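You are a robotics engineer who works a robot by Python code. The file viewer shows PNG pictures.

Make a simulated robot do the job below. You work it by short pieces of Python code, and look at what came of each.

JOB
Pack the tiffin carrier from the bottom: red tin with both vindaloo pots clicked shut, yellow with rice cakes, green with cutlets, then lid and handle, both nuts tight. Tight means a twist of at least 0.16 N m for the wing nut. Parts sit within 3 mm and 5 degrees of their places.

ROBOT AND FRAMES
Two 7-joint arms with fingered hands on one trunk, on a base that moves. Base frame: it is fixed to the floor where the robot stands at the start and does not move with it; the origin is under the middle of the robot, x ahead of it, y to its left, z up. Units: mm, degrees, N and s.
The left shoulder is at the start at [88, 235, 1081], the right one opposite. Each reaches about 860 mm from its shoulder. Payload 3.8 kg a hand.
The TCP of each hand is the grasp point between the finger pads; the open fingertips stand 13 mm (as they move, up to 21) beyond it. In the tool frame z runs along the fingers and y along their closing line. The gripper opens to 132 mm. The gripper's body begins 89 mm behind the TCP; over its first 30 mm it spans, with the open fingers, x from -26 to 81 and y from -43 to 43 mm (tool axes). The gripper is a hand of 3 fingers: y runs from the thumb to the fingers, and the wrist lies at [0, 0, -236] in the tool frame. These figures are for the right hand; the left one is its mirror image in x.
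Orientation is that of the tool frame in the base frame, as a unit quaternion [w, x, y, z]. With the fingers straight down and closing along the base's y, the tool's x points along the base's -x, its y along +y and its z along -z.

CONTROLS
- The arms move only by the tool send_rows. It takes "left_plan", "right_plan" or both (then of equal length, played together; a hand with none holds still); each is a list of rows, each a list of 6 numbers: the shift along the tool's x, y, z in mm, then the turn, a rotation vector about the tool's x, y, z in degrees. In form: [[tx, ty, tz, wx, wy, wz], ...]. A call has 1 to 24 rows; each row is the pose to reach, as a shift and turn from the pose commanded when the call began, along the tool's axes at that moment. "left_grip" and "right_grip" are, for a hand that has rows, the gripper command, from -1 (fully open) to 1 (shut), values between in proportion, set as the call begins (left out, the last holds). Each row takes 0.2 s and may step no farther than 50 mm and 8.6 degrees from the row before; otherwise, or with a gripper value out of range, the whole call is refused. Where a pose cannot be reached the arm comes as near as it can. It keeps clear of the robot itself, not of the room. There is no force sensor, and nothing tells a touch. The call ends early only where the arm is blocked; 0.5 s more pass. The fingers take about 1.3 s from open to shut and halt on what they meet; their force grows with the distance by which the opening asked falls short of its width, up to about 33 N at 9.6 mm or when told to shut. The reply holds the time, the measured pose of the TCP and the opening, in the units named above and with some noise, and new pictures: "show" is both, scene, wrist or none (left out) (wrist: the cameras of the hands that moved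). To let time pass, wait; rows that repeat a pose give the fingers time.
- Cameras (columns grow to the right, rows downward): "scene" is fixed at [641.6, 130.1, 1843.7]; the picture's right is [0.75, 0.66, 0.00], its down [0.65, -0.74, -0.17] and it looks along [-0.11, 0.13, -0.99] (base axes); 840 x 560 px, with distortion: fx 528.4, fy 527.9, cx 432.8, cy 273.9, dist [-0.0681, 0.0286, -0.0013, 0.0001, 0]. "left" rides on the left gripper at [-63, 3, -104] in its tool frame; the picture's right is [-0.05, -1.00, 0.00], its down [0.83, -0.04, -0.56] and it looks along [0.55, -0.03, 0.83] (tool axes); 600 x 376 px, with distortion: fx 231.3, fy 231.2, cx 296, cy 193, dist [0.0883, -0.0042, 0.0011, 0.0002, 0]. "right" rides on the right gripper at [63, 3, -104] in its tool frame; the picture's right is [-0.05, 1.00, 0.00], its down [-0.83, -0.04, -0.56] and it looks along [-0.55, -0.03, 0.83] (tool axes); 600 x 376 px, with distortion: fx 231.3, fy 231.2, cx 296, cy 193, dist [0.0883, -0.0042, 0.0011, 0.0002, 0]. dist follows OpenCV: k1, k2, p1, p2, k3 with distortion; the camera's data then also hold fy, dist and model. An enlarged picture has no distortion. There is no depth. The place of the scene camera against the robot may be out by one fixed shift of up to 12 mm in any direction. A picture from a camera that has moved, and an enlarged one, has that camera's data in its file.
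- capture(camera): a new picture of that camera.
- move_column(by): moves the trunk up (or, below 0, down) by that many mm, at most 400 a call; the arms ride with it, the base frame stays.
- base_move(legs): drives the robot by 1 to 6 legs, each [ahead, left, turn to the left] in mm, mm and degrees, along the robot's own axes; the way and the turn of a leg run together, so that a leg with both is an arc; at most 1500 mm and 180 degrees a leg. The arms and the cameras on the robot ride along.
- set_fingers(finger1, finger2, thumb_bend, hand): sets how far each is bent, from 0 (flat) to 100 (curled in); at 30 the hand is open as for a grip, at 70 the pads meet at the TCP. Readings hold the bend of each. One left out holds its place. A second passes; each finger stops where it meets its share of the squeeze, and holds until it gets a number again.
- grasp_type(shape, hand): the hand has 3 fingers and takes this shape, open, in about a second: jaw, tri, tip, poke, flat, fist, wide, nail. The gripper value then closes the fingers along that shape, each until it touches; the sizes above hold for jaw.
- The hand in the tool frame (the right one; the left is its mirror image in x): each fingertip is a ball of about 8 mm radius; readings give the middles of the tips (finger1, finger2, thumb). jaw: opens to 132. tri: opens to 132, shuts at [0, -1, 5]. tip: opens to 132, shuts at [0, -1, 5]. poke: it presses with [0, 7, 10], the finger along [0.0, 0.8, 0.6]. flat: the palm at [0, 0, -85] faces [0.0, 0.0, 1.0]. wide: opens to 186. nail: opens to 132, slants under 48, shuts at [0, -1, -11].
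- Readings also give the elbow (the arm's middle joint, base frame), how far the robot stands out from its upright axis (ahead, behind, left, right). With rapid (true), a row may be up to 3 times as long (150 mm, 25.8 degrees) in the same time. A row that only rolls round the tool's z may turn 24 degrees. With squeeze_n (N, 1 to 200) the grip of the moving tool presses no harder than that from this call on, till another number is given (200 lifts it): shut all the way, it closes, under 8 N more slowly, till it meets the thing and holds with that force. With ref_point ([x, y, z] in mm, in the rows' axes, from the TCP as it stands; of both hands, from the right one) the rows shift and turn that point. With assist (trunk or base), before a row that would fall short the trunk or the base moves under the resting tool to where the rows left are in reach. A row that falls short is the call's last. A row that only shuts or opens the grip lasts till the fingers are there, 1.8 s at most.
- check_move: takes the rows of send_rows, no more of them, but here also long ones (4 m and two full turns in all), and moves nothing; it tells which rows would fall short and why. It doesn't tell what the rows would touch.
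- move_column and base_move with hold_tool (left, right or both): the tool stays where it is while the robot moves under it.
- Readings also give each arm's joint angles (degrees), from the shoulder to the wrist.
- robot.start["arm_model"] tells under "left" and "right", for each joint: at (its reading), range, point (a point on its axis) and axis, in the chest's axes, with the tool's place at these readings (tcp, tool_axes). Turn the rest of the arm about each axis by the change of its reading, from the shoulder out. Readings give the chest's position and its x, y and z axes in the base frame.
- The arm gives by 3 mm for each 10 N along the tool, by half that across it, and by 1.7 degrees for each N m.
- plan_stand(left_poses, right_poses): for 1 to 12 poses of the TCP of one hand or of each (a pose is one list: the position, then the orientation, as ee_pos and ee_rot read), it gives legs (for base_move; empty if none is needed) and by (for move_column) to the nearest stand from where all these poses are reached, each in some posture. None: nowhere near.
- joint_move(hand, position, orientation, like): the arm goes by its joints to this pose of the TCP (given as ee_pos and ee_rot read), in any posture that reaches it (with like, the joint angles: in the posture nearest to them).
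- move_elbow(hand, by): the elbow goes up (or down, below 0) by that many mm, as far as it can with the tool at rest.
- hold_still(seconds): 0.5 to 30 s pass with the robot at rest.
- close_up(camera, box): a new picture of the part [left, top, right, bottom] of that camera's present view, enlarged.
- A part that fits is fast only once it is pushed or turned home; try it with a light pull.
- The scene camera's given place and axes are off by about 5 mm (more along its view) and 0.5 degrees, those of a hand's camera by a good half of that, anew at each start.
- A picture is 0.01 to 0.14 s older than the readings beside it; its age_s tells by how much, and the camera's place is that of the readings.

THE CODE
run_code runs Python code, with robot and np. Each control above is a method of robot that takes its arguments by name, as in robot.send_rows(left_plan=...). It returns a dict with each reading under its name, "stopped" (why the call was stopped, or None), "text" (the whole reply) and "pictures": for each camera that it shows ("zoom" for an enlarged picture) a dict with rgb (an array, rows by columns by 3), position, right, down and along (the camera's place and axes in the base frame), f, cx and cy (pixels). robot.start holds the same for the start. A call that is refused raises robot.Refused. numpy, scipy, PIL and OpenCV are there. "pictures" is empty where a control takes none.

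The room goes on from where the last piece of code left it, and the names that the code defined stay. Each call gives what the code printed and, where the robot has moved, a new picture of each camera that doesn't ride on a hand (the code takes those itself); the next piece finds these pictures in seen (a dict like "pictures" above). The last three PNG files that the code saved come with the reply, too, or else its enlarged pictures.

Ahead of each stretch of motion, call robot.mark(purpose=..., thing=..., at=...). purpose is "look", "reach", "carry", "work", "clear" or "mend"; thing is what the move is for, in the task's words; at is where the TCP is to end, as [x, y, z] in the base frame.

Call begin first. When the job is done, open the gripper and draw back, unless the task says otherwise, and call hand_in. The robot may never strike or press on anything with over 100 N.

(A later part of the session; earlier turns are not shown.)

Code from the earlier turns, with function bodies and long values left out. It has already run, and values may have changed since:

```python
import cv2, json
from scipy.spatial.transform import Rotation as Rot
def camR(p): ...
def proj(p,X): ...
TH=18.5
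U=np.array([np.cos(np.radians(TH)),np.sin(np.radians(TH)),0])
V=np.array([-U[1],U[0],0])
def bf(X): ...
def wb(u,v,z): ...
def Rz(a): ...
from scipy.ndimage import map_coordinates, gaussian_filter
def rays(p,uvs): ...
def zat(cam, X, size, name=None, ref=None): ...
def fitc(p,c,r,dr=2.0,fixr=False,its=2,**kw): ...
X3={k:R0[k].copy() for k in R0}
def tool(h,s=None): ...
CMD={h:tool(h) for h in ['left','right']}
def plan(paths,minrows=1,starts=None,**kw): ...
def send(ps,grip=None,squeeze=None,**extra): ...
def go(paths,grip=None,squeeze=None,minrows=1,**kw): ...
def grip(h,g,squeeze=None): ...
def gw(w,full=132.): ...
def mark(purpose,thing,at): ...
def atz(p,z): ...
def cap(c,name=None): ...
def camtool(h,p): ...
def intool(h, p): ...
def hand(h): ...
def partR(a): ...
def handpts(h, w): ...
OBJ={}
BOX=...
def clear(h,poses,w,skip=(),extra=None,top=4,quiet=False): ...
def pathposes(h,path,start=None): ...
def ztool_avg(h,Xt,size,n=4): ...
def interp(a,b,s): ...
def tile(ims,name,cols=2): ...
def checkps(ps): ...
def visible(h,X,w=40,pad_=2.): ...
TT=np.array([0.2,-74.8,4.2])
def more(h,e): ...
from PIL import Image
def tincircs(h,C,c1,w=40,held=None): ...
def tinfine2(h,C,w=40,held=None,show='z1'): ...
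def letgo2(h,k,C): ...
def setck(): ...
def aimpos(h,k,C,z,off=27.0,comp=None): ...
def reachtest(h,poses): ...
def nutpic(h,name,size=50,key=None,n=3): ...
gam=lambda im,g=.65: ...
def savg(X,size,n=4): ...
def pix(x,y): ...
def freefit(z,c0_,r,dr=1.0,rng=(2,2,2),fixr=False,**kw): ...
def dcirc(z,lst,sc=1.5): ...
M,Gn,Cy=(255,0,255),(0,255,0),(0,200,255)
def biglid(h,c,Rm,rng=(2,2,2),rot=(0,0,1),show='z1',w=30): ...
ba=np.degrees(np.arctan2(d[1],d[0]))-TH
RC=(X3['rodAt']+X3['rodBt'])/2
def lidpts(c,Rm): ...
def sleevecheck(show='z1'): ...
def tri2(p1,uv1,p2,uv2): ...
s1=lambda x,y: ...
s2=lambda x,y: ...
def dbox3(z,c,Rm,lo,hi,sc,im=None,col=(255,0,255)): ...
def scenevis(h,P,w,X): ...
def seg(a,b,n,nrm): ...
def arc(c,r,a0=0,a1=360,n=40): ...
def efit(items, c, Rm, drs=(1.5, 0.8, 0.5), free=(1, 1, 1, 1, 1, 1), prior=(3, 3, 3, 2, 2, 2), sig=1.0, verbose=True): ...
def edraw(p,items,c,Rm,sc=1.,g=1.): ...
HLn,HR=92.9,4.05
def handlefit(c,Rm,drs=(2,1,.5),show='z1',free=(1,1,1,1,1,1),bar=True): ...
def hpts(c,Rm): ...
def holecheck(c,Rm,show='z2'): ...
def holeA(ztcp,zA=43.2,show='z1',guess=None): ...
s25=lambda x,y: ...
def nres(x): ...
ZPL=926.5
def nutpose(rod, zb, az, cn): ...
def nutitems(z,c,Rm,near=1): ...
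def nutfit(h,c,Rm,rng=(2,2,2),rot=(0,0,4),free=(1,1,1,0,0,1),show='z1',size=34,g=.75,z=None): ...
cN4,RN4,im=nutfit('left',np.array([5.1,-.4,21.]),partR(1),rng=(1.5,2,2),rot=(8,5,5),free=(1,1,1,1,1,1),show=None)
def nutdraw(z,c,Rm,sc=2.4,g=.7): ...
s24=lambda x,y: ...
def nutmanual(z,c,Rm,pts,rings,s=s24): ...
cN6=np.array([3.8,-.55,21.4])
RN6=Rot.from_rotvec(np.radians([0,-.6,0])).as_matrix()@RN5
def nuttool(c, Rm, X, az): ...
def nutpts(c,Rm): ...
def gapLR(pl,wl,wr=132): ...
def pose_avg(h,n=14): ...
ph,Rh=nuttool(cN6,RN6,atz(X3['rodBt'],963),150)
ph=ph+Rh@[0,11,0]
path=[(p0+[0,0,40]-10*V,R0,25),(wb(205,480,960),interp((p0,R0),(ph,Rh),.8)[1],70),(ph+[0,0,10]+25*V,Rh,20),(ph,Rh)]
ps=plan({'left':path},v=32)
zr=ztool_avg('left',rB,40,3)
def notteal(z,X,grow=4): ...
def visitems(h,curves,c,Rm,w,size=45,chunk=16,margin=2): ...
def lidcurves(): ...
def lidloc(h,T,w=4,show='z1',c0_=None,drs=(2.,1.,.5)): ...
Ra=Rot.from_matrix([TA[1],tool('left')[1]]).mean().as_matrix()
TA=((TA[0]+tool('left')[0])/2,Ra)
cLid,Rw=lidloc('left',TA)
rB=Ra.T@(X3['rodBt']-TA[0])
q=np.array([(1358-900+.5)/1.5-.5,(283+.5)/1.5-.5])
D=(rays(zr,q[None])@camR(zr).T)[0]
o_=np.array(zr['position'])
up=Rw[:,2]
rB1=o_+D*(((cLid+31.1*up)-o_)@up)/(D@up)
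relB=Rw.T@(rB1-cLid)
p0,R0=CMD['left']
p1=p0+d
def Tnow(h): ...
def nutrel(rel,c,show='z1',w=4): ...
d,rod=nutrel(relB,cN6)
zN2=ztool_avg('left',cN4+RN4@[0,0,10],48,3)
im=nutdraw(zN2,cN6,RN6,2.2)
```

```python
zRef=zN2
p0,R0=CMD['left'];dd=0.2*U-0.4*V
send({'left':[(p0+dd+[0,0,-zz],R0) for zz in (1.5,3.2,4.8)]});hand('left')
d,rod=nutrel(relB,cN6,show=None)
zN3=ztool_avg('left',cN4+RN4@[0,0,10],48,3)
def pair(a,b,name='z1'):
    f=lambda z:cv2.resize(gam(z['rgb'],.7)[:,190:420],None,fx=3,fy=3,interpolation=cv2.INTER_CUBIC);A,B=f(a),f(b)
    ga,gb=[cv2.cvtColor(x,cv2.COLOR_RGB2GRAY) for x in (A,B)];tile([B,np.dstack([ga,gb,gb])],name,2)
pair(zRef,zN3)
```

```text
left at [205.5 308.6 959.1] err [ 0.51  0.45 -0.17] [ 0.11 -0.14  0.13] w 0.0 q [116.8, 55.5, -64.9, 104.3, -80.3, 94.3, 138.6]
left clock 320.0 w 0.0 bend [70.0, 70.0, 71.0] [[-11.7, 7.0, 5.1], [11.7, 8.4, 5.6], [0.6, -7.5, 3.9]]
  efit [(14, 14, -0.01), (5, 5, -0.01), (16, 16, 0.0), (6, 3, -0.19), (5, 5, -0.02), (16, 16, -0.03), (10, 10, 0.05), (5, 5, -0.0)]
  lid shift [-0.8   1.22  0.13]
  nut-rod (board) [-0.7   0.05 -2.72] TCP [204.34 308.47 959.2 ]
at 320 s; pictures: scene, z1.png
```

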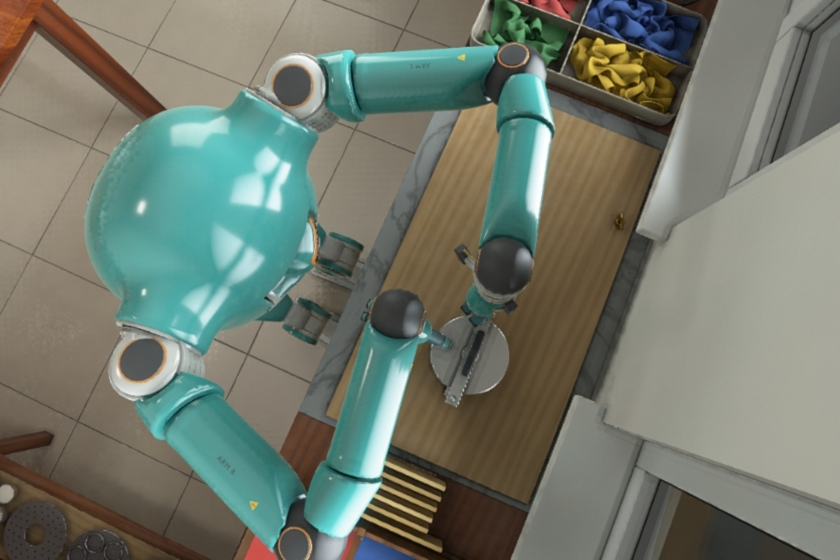

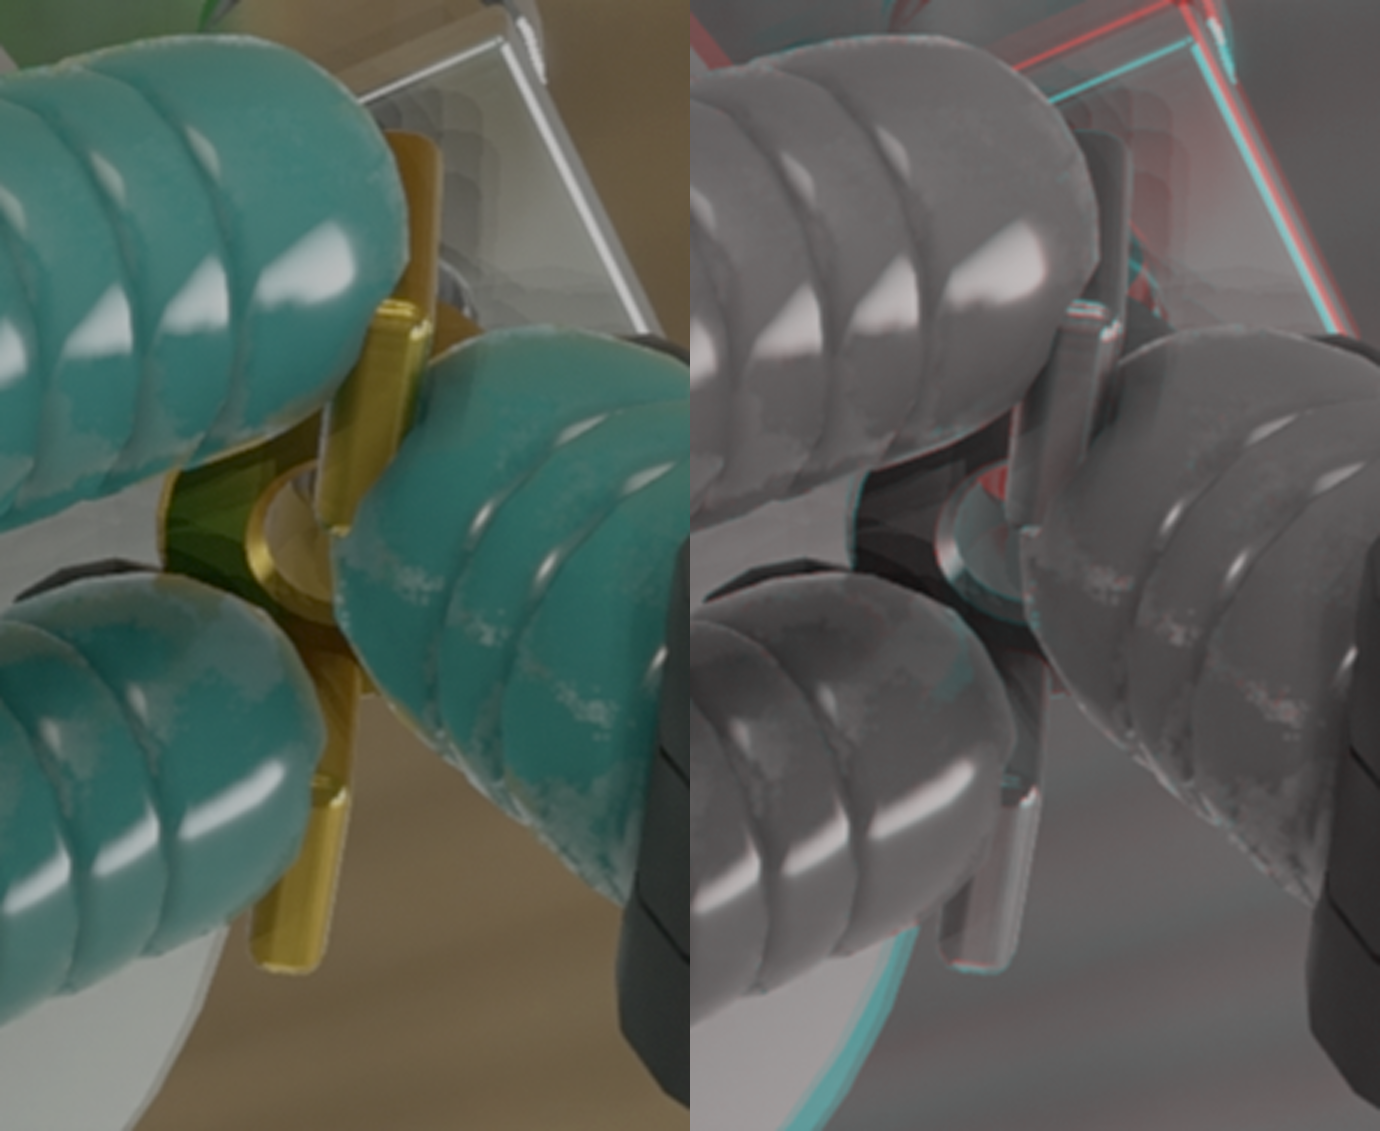

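```python
p0,R0=CMD['left'];dd=0.3*U
send({'left':[(p0+dd+[0,0,-zz],R0) for zz in (1.3,2.5)]});hand('left')
d,rod=nutrel(relB,cN6,show=None)
zN4=ztool_avg('left',cN4+RN4@[0,0,10],48,3);pair(zN3,zN4)
```

```text
left at [205.  307.3 956.9] err [ 0.23 -1.04  0.13] [ 0.12 -0.03  0.02] w 0.0 q [116.7, 55.3, -65.0, 104.3, -80.5, 94.2, 138.6]
left clock 320.6 w 0.0 bend [70.0, 70.0, 71.0] [[-12.3, 6.5, 6.4], [11.7, 8.4, 5.6], [0.6, -7.5, 3.9]]
  efit [(14, 14, -0.02), (5, 5, -0.05), (16, 16, 0.01), (5, 3, 0.02), (16, 16, -0.03), (12, 12, 0.06), (6, 6, -0.05)]
  lid shift [-0.5  -0.15 -0.26]
  nut-rod (board) [-0.78 -0.52 -4.22] TCP [204.6  306.51 957.34]
at 321 s; pictures: scene, z1.png
```

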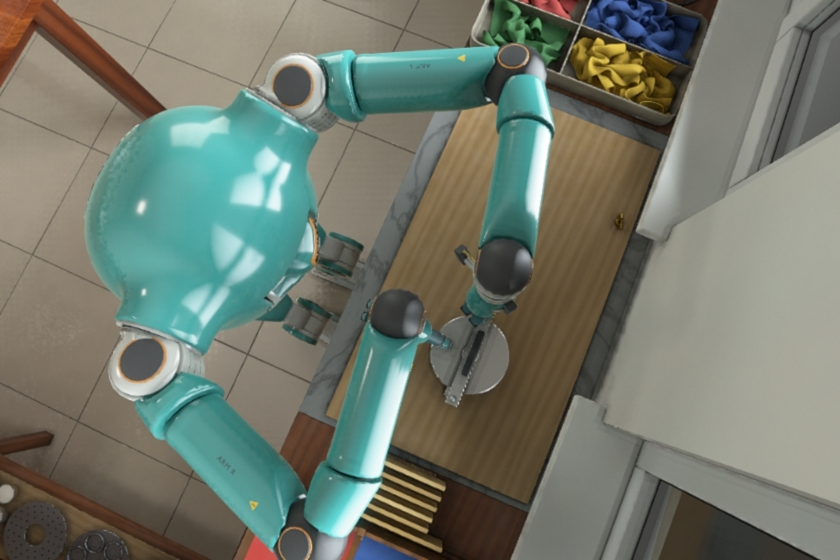

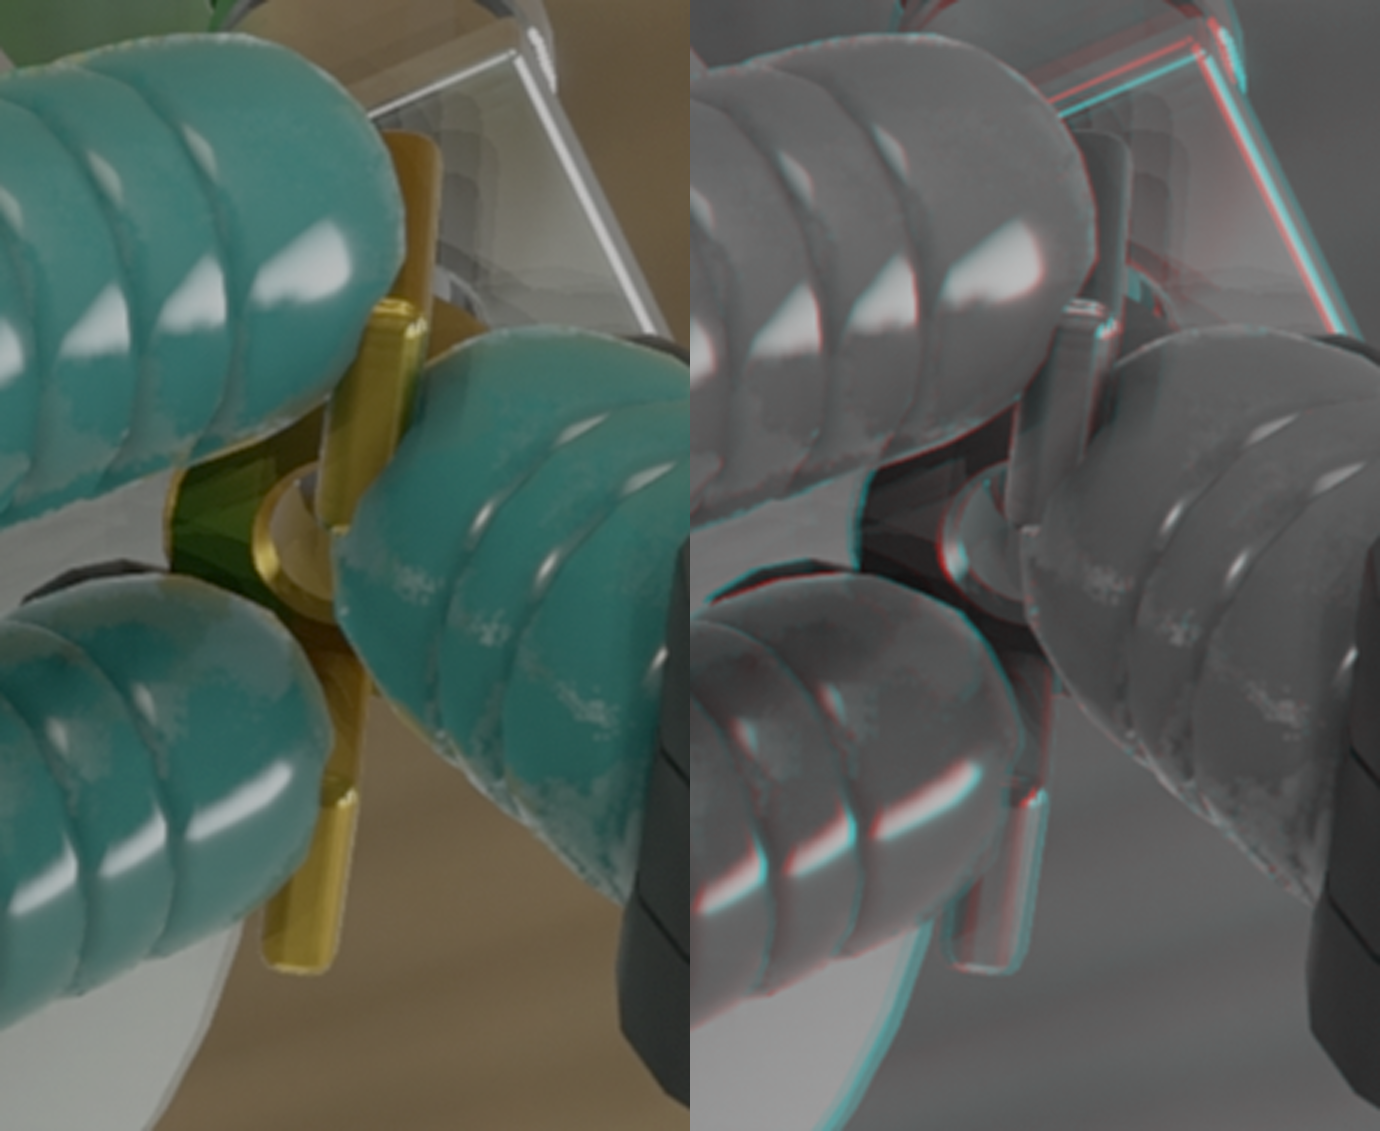

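```python
def screw(c,ang,dz,dxy=np.zeros(3),step=8.4,h='left',**kw):
    p0,R0=CMD[h];X=p0+R0@np.array(c);n=int(np.ceil(abs(ang)/step));rows=[]
    for i in range(1,n+1):
        s=i/n;R=Rz(-ang*s)@R0;rows.append((X+dxy*min(1,i/2)+[0,0,dz*s]-R@np.array(c),R))
    return rows
rows=screw(cN6,125,-1.5,0.5*U+0.3*V)
o_=clear('left',rows,0,skip=('rodBt','plate','lidE2'));print(min(gapLR(rows,0)));assert o_[0][1]>1.5 and checkps({'left':rows})
mark('work','wing nut',rows[-1][0]);send({'left':rows});hand('left')
d,rod=nutrel(relB,cN6,show='z2')
zN5=ztool_avg('left',cN4+RN4@[0,0,10],48,3);pair(zN4,zN5)
```

```text
clear left [('bar', 8.5), ('post1', 17.2), ('lid', 33.0), ('gr', 36.9)]
42
15 rows; every row is in reach
left at [216.6 308.  955.2] err [ 0.84  1.   -0.07] [ 0.38 -0.02 -0.04] w 0.0 q [118.2, 48.9, -66.5, 91.3, -76.5, 102.6, 8.0]
left clock 324.1 w 0.0 bend [69.0, 72.0, 70.0] [[-11.9, 8.7, 6.1], [11.1, 3.5, 4.4], [0.2, -8.9, 3.7]]
  efit [(8, 6, 0.15), (16, 13, -0.14), (11, 11, 0.09), (2, 2, 0.06), (11, 6, 0.24), (16, 16, -0.05), (16, 10, -0.12), (14, 9, 0.04)]
  lid shift [0.09 0.09 0.06]
  nut-rod (board) [ 0.73  1.95 -6.19] TCP [216.49 307.86 955.71]
at 324 s; pictures: scene, z2.png, z1.png
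```

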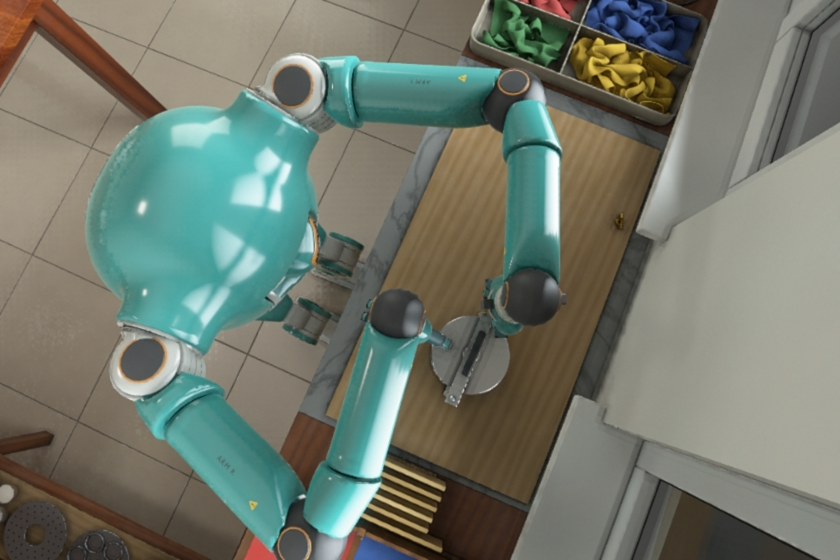

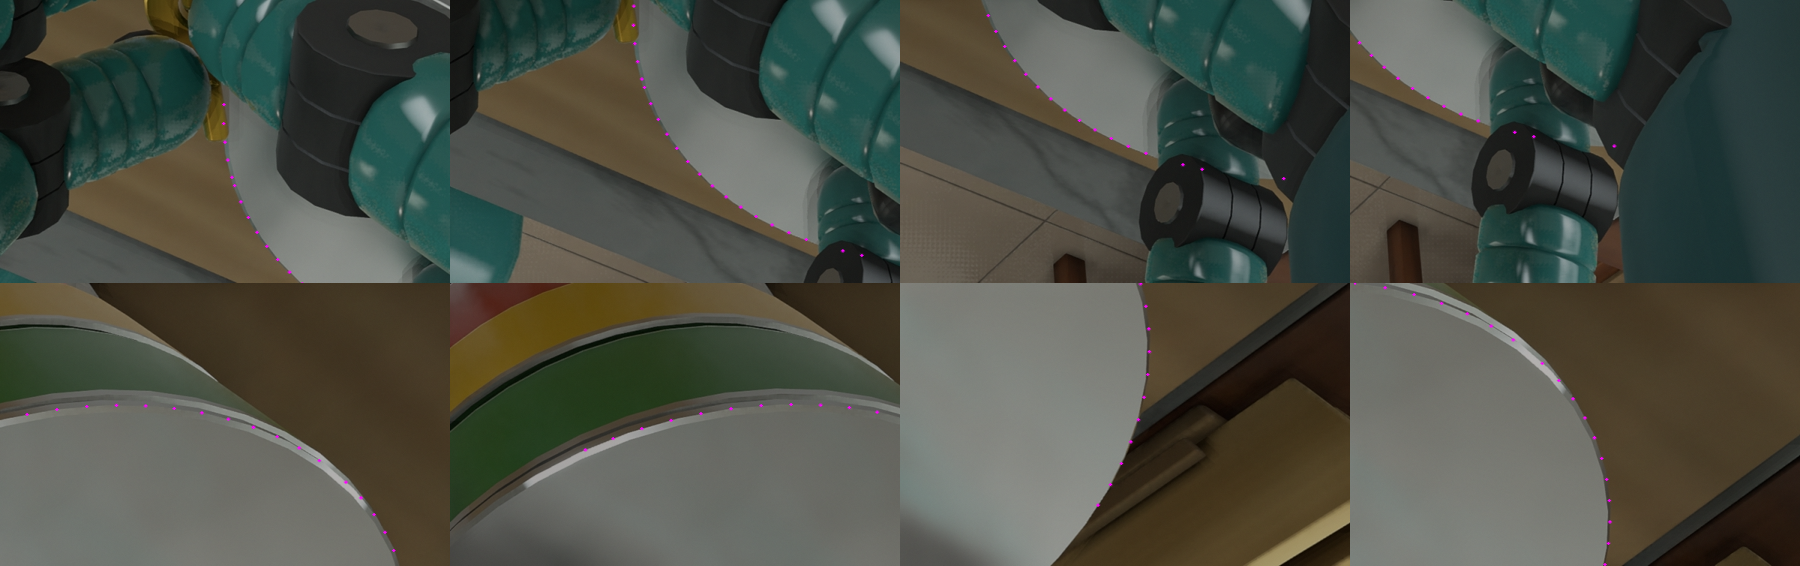

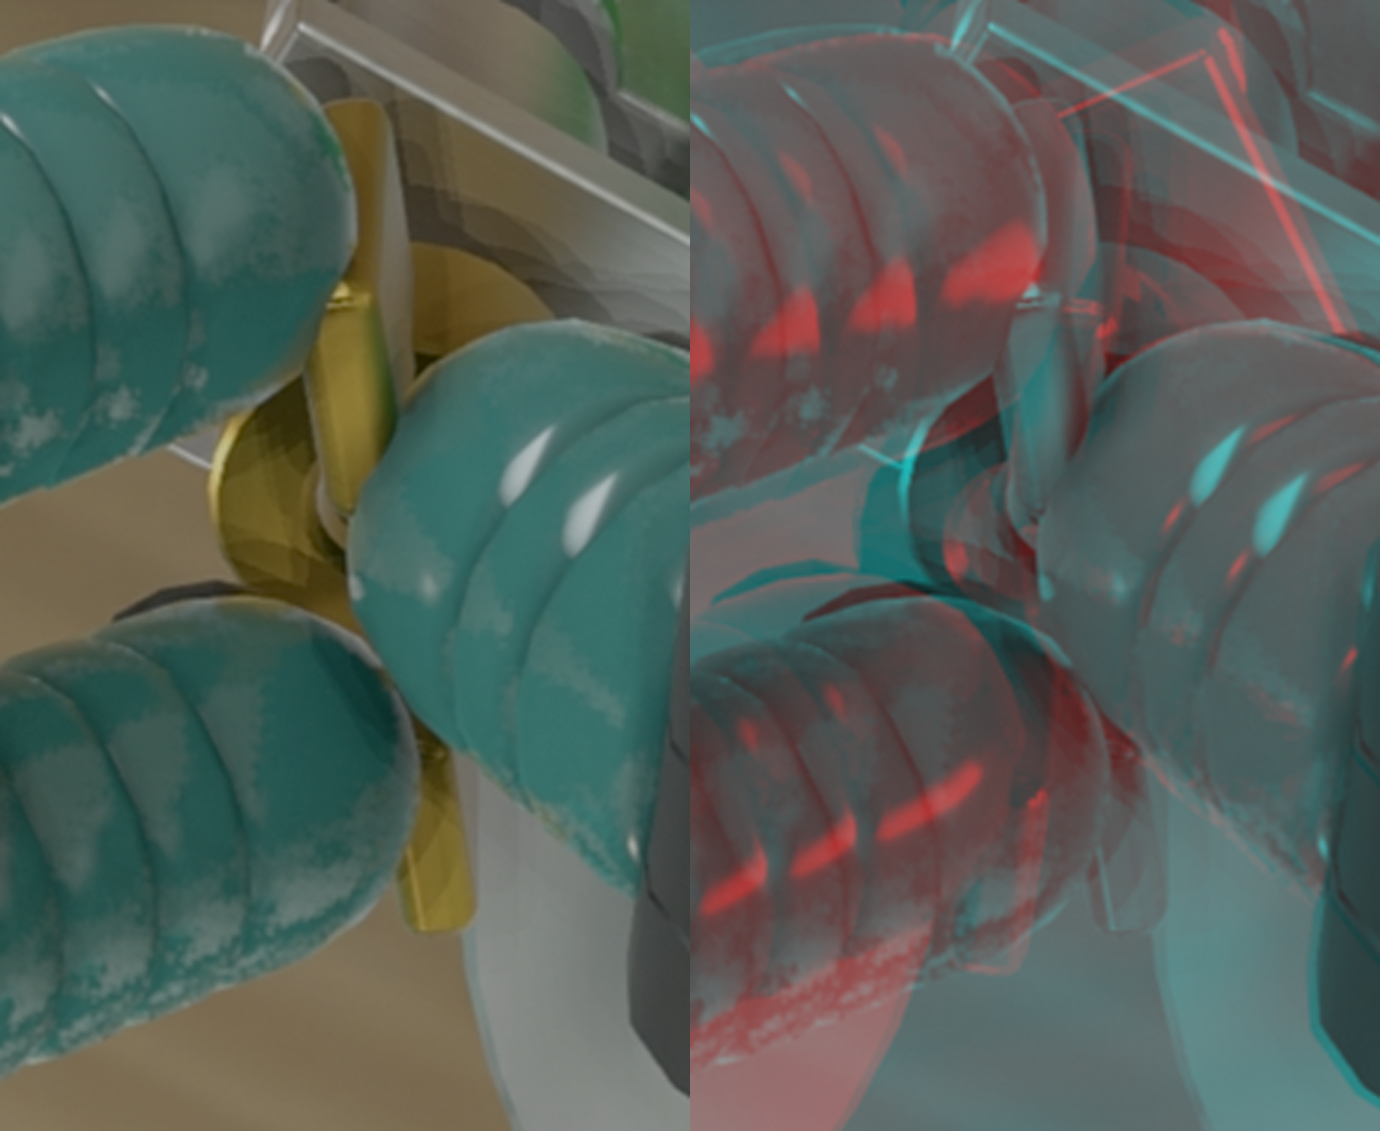

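```python
for w in (14,20,26): clear('left',[CMD['left']],w,skip=('rodBt','plate','lidE2'))
grip('left',gw(17,186));hand('left')
T=Tnow('left');cl_,Rw=lidloc('left',T,w=17,show=None);rod=cl_+Rw@relB;up=Rw[:,2]
Rg_=Rot.from_rotvec(up*np.radians(15)).as_matrix()@partR(0);ax=np.cross(Rg_[:,2],up);Rg_=Rot.from_rotvec(ax).as_matrix()@Rg_
c_,R_,im=nutfit('left',rod-6.5*up,Rg_,rng=(2,2,4),rot=(3,3,12),free=(1,1,1,1,1,1),show=None,size=40)
d=T[1]@(c_-rod);print('nut-rod',d@U,d@V,d[2])
zN6=ztool_avg('left',c_+R_@[0,0,10],40,3);Image.fromarray(cv2.resize(gam(zN6['rgb'],.7),None,fx=2.4,fy=2.4,interpolation=cv2.INTER_CUBIC)).save('z2.png');tile([im,cap('left')['rgb']],'z1',2)
```

```text
clear left [('bar', 8.9), ('post1', 17.1), ('lid', 31.6), ('gr', 35.5)]
  clear left [('bar', 8.7), ('post1', 16.7), ('lid', 31.3), ('gr', 35.1)]
  clear left [('bar', 8.7), ('post1', 16.1), ('lid', 31.1), ('gr', 34.9)]
left at [215.8 307.7 956.2] err [0.24 0.4  0.93] [0.34 0.09 0.11] w 16.4 q [118.1, 48.8, -66.5, 91.3, -76.5, 102.5, 8.2]
left clock 325.2 w 16.4 bend [65.0, 66.0, 65.0] [[-12.2, 16.9, 5.0], [11.8, 14.3, 4.9], [0.0, -18.2, 3.8]]
  efit [(14, 10, 0.05), (15, 12, -0.16), (12, 12, 0.06), (6, 5, 0.14), (13, 7, 0.3), (16, 16, -0.04), (16, 9, -0.22), (10, 8, -0.01)]
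  lid shift [ 0.15 -0.17  1.24]
  nut in tool [ 1.05 -2.49 21.57] up [0.099, 0.027, -0.995] x az -13.0 | board [213.49 304.84 933.76] az -142.2 up [-0.006, -0.026, 1.0] score 2.6
nut-rod 2.979571158929639 0.41704580261783536 -7.273245808256031
at 325 s; pictures: scene, z2.png, z1.png
```

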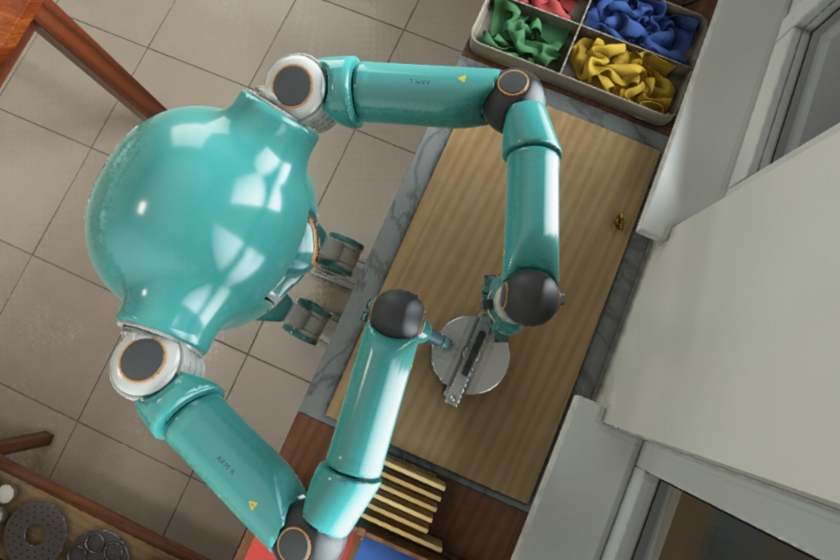

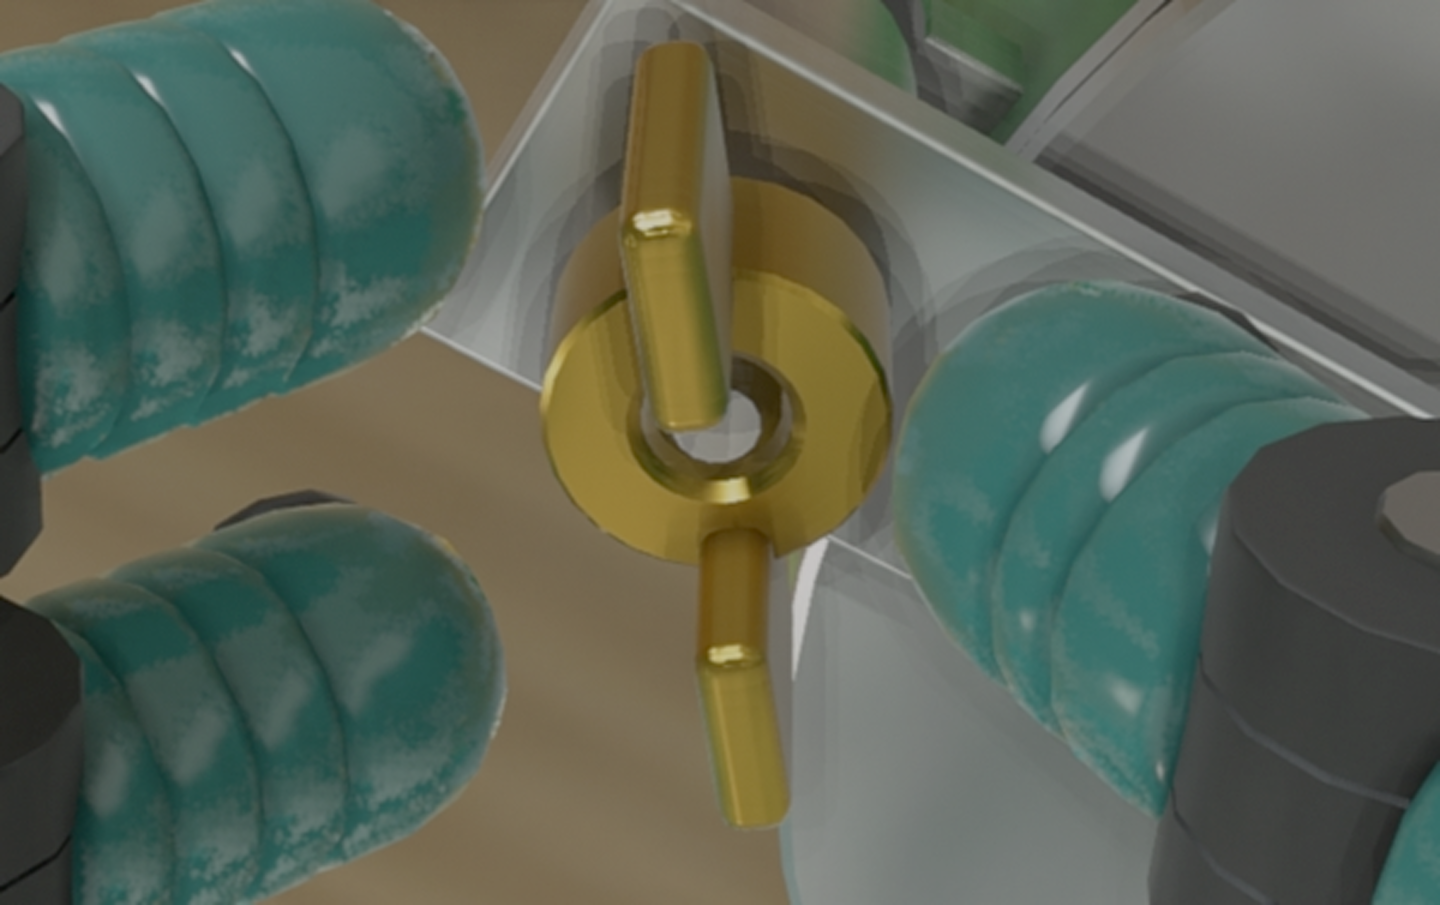

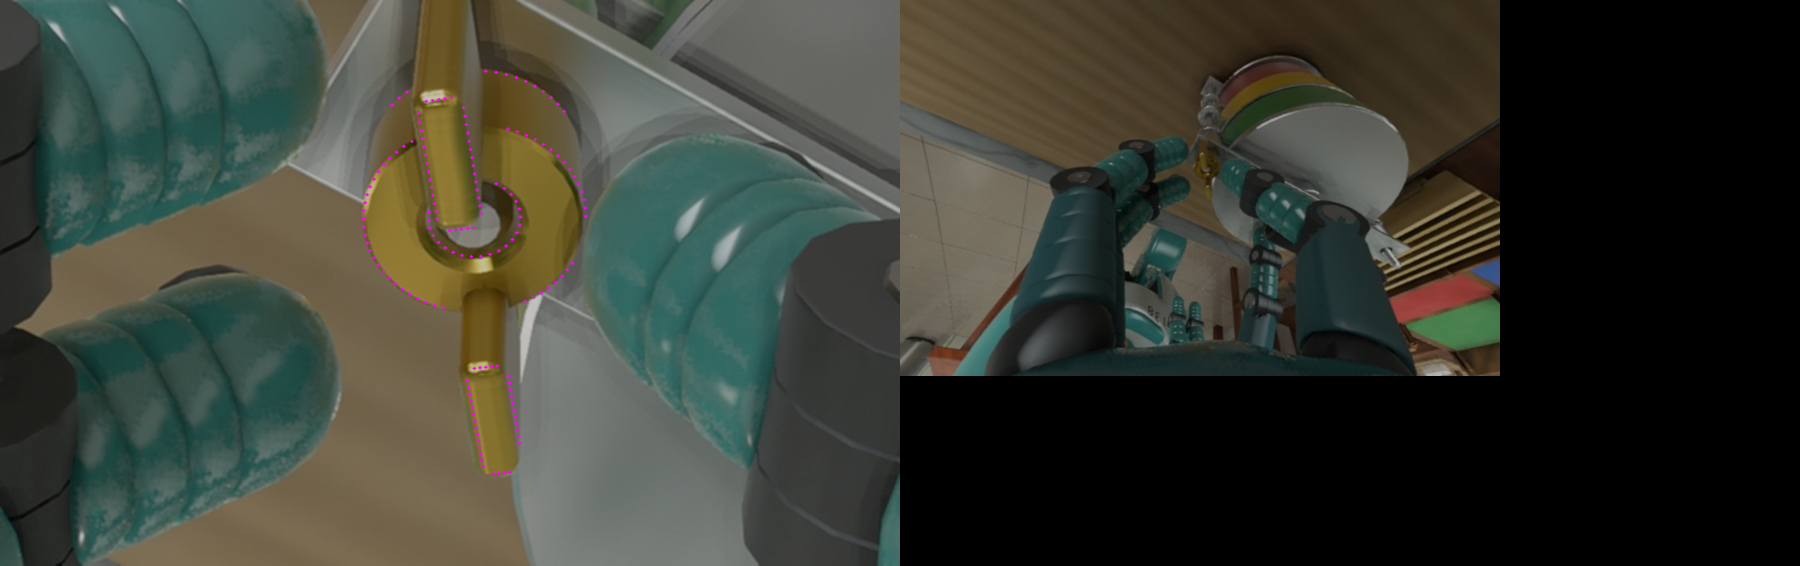

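```python
def carrier(show=None,c=None,yaw=None):
    # handle plate and lid edge in the scene camera
    c=atz(RC,ZPL)+1.0*V if c is None else c;Rw=Rz(TH+(ba if yaw is None else yaw));z=savg(c,215,3);it=[]
    for s in (1,-1):
        it.append((z,*seg((s*HLn,-9,0),(s*HLn,9,0),16,(s,0,0)),0))
        for sy in (1,-1): it.append((z,*seg((s*70,sy*11,0),(s*91,sy*11,0),16,(0,sy,0)),0));it.append((z,*seg((s*45,sy*11,0),(s*64,sy*11,0),12,(0,sy,0)),0))
    it=[(q[0],q[1][k],q[2][k],0) for q in it for k in [notteal(z,c+q[1]@Rw.T)] if k.sum()>3]
    c1,R1=efit(it,c,Rw,(2.5,1.2,.6),free=(1,1,0,0,0,1),verbose=False);yw=np.degrees(np.arctan2(R1[1,0],R1[0,0]))-TH
    f=fitc(z,atz(c1,909.7),68,2.2,its=3,n=200,fixr=True);print('  plate',bf(c1)[:2],'yaw',round(yw,2),'lid',bf(f['c'])[:2],f['n'])
    if show: Image.fromarray(edraw(z,it,c1,R1,1.5)).save(show+'.png')
    return c1,yw,f['c']
PC,PY,LC=carrier('z1')
T=Tnow('left');q=np.array([(724+.5)/2.4-.5,(428+.5)/2.4-.5]);D=T[1]@(rays(zN6,q[None])@camR(zN6).T)[0];o_=T[0]+T[1]@np.array(zN6['position']);XB=o_+D*(940.8-o_[2])/D[2];print('rod B by hand camera',bf(XB),'was',bf(X3['rodBt']),'T',bf(T[0]),'CMD',bf(CMD['left'][0]))
print(TT,bf(CMD['right'][0]),bf(tool('right')[0]))
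```

```text
plate [211.91 222.98] yaw 89.19 lid [211.62 221.41] 95
rod B by hand camera [212.29 303.08 940.8 ] was [210.46 303.81 940.8 ] T [215.55 306.66 956.28] CMD [215.44 307.36 955.27]
[  0.2 -74.8   4.2] [ 90.58 221.73 925.93] [ 91.2  221.44 924.6 ]
at 325 s; pictures: z1.png
```

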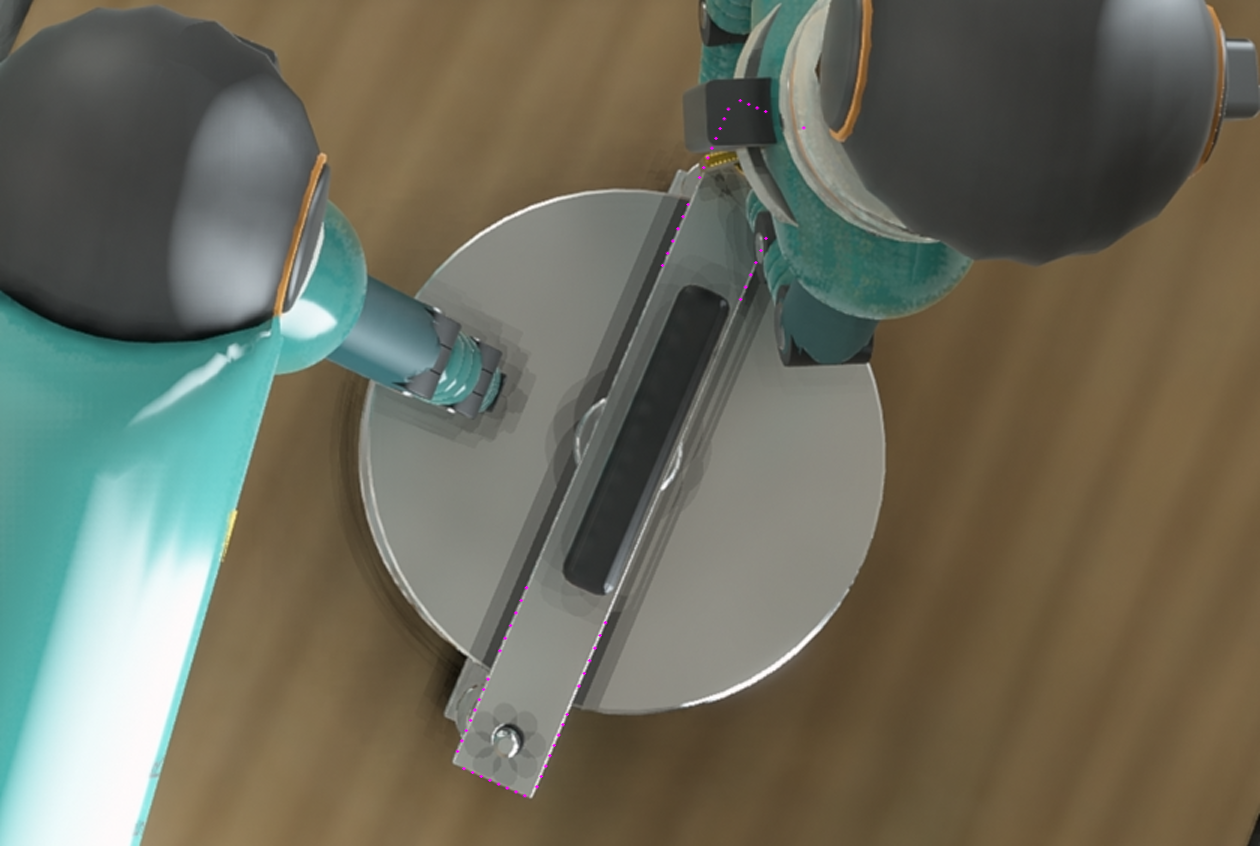

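```python
import inspect
pl=cap('left','l');pr=cap('right','r');ps_=cap('scene','s')
print(OBJ.keys(),BOX.keys());hand('left');hand('right')
```

```text
dict_keys(['yel', 'gr', 'stack', 'rodAt', 'rodBt', 'yelE1', 'yelE2', 'nut2', 'lid', 'lidknob', 'lidE1', 'lidE2', 'post1', 'post2']) dict_keys(['sillR', 'sillL', 'wall', 'rack', 'bin', 'rack2', 'bar', 'plate'])
left clock 325.2 w 16.4 bend [65.0, 66.0, 65.0] [[-12.2, 16.9, 5.0], [11.8, 14.3, 4.9], [0.0, -18.2, 3.8]]
right clock 325.2 w 130.8 bend [30.0, 30.0, 31.0] [[11.3, 73.0, 5.0], [-12.1, 73.6, 5.3], [0.0, -75.1, 3.9]]
at 325 s; pictures: l.png, r.png, s.png
```

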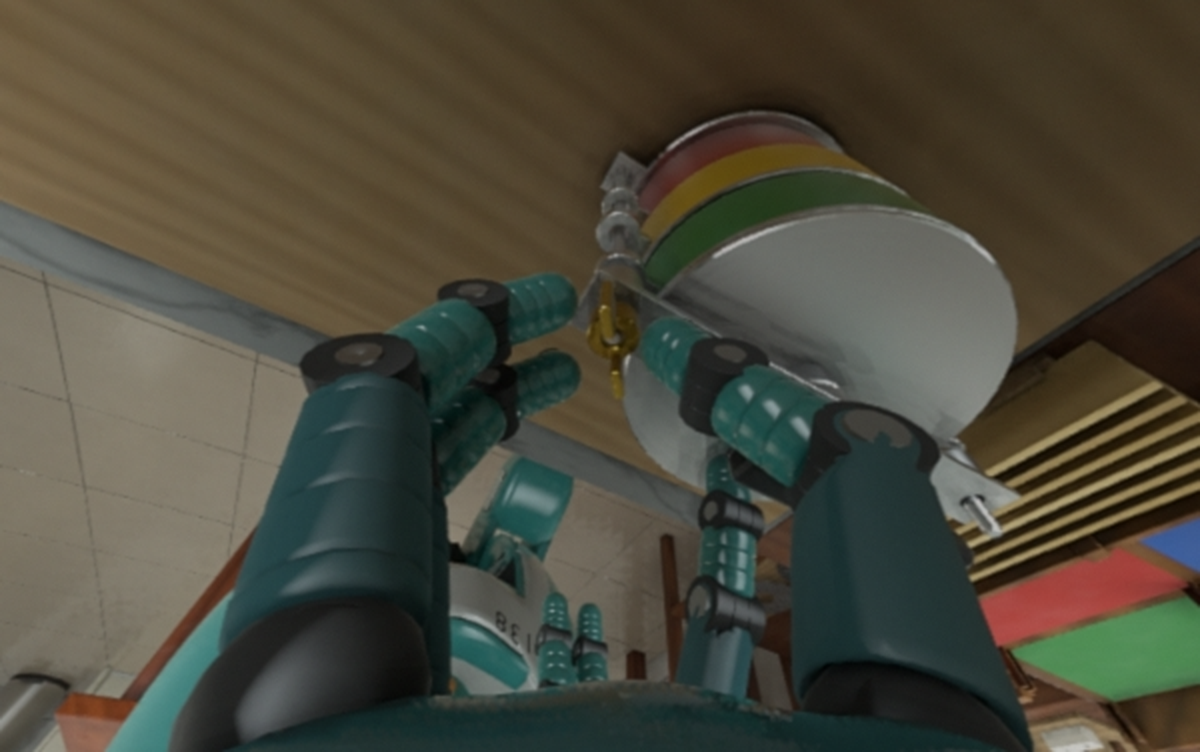

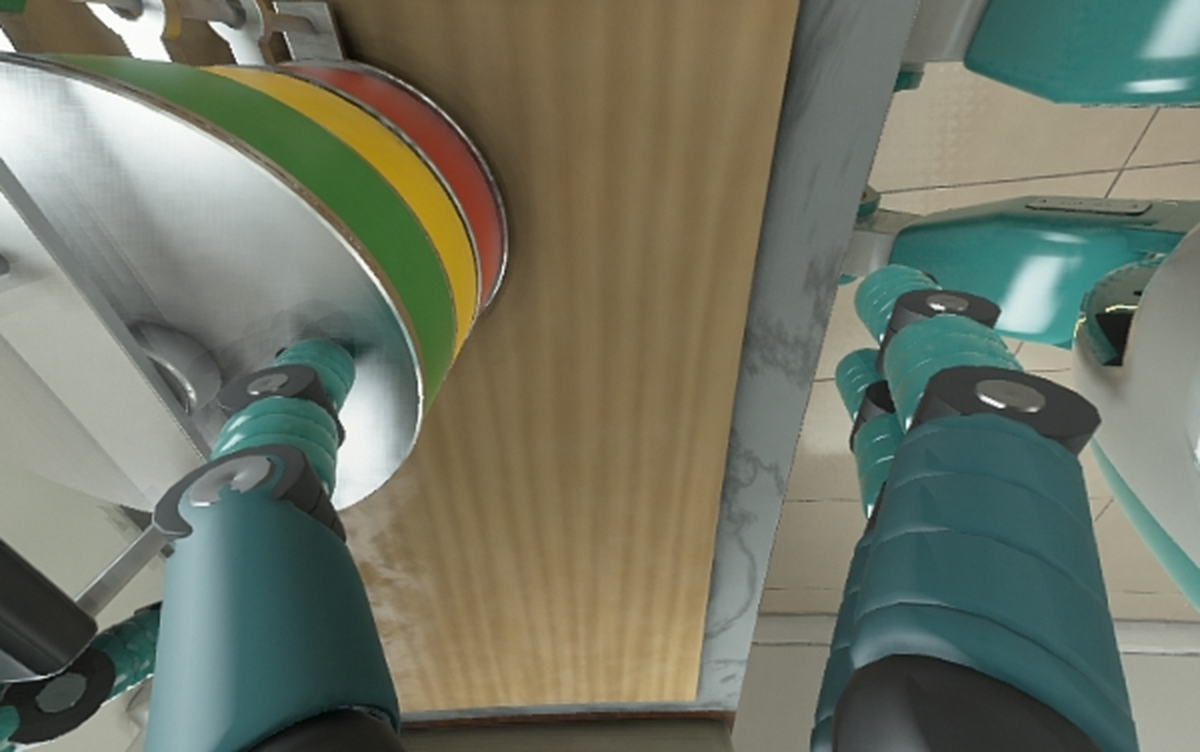

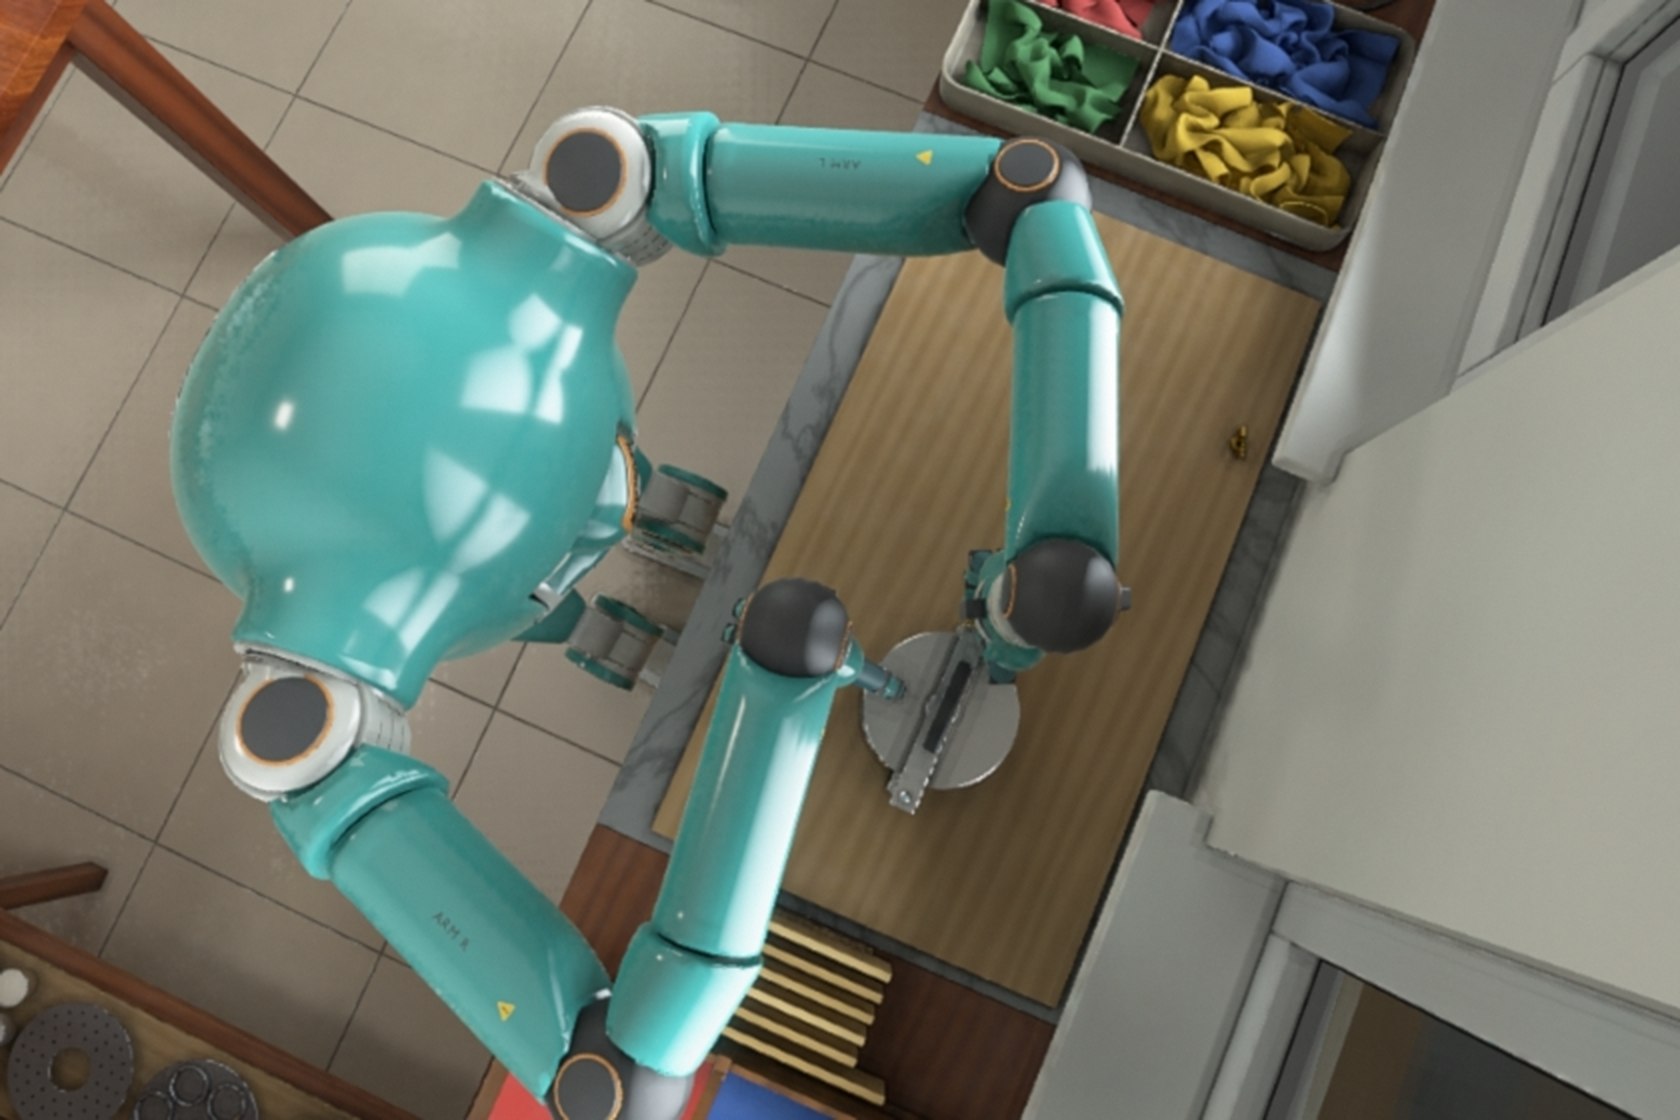

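```python
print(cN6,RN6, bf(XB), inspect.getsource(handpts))
c_,R_,im=nutfit('left',cN6,RN6,rng=(1,1,1),rot=(2,2,3),free=(1,1,1,1,1,1),show='z1',size=40)
z=ztool_avg('left',c_+R_@[0,0,6],60,3);Image.fromarray(cv2.resize(gam(z['rgb'],.7),None,fx=2,fy=2,interpolation=cv2.INTER_CUBIC)).save('z2.png')
```

```text
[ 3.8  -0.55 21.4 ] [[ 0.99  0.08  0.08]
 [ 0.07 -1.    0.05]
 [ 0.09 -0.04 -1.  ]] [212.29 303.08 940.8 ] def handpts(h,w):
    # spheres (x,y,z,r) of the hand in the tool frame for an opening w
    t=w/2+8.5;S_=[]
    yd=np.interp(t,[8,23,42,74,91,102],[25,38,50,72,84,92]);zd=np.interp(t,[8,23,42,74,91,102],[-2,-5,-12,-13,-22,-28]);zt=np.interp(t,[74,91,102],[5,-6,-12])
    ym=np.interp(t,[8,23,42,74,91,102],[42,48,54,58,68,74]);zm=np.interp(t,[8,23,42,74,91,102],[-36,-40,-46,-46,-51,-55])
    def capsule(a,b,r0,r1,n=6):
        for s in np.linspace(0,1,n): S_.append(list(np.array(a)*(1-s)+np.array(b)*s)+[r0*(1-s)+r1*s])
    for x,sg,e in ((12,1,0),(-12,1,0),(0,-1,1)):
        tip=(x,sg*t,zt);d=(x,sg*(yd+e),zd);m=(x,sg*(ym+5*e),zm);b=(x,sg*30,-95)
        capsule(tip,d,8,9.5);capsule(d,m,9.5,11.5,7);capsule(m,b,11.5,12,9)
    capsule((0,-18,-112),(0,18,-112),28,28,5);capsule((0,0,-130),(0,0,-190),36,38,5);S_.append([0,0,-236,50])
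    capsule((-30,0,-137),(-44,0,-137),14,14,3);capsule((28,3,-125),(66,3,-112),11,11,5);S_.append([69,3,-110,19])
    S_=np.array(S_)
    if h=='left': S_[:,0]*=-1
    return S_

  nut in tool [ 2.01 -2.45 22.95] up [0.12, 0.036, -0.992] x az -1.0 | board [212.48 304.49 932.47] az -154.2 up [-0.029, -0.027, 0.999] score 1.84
at 325 s; pictures: z1.png, z2.png
```

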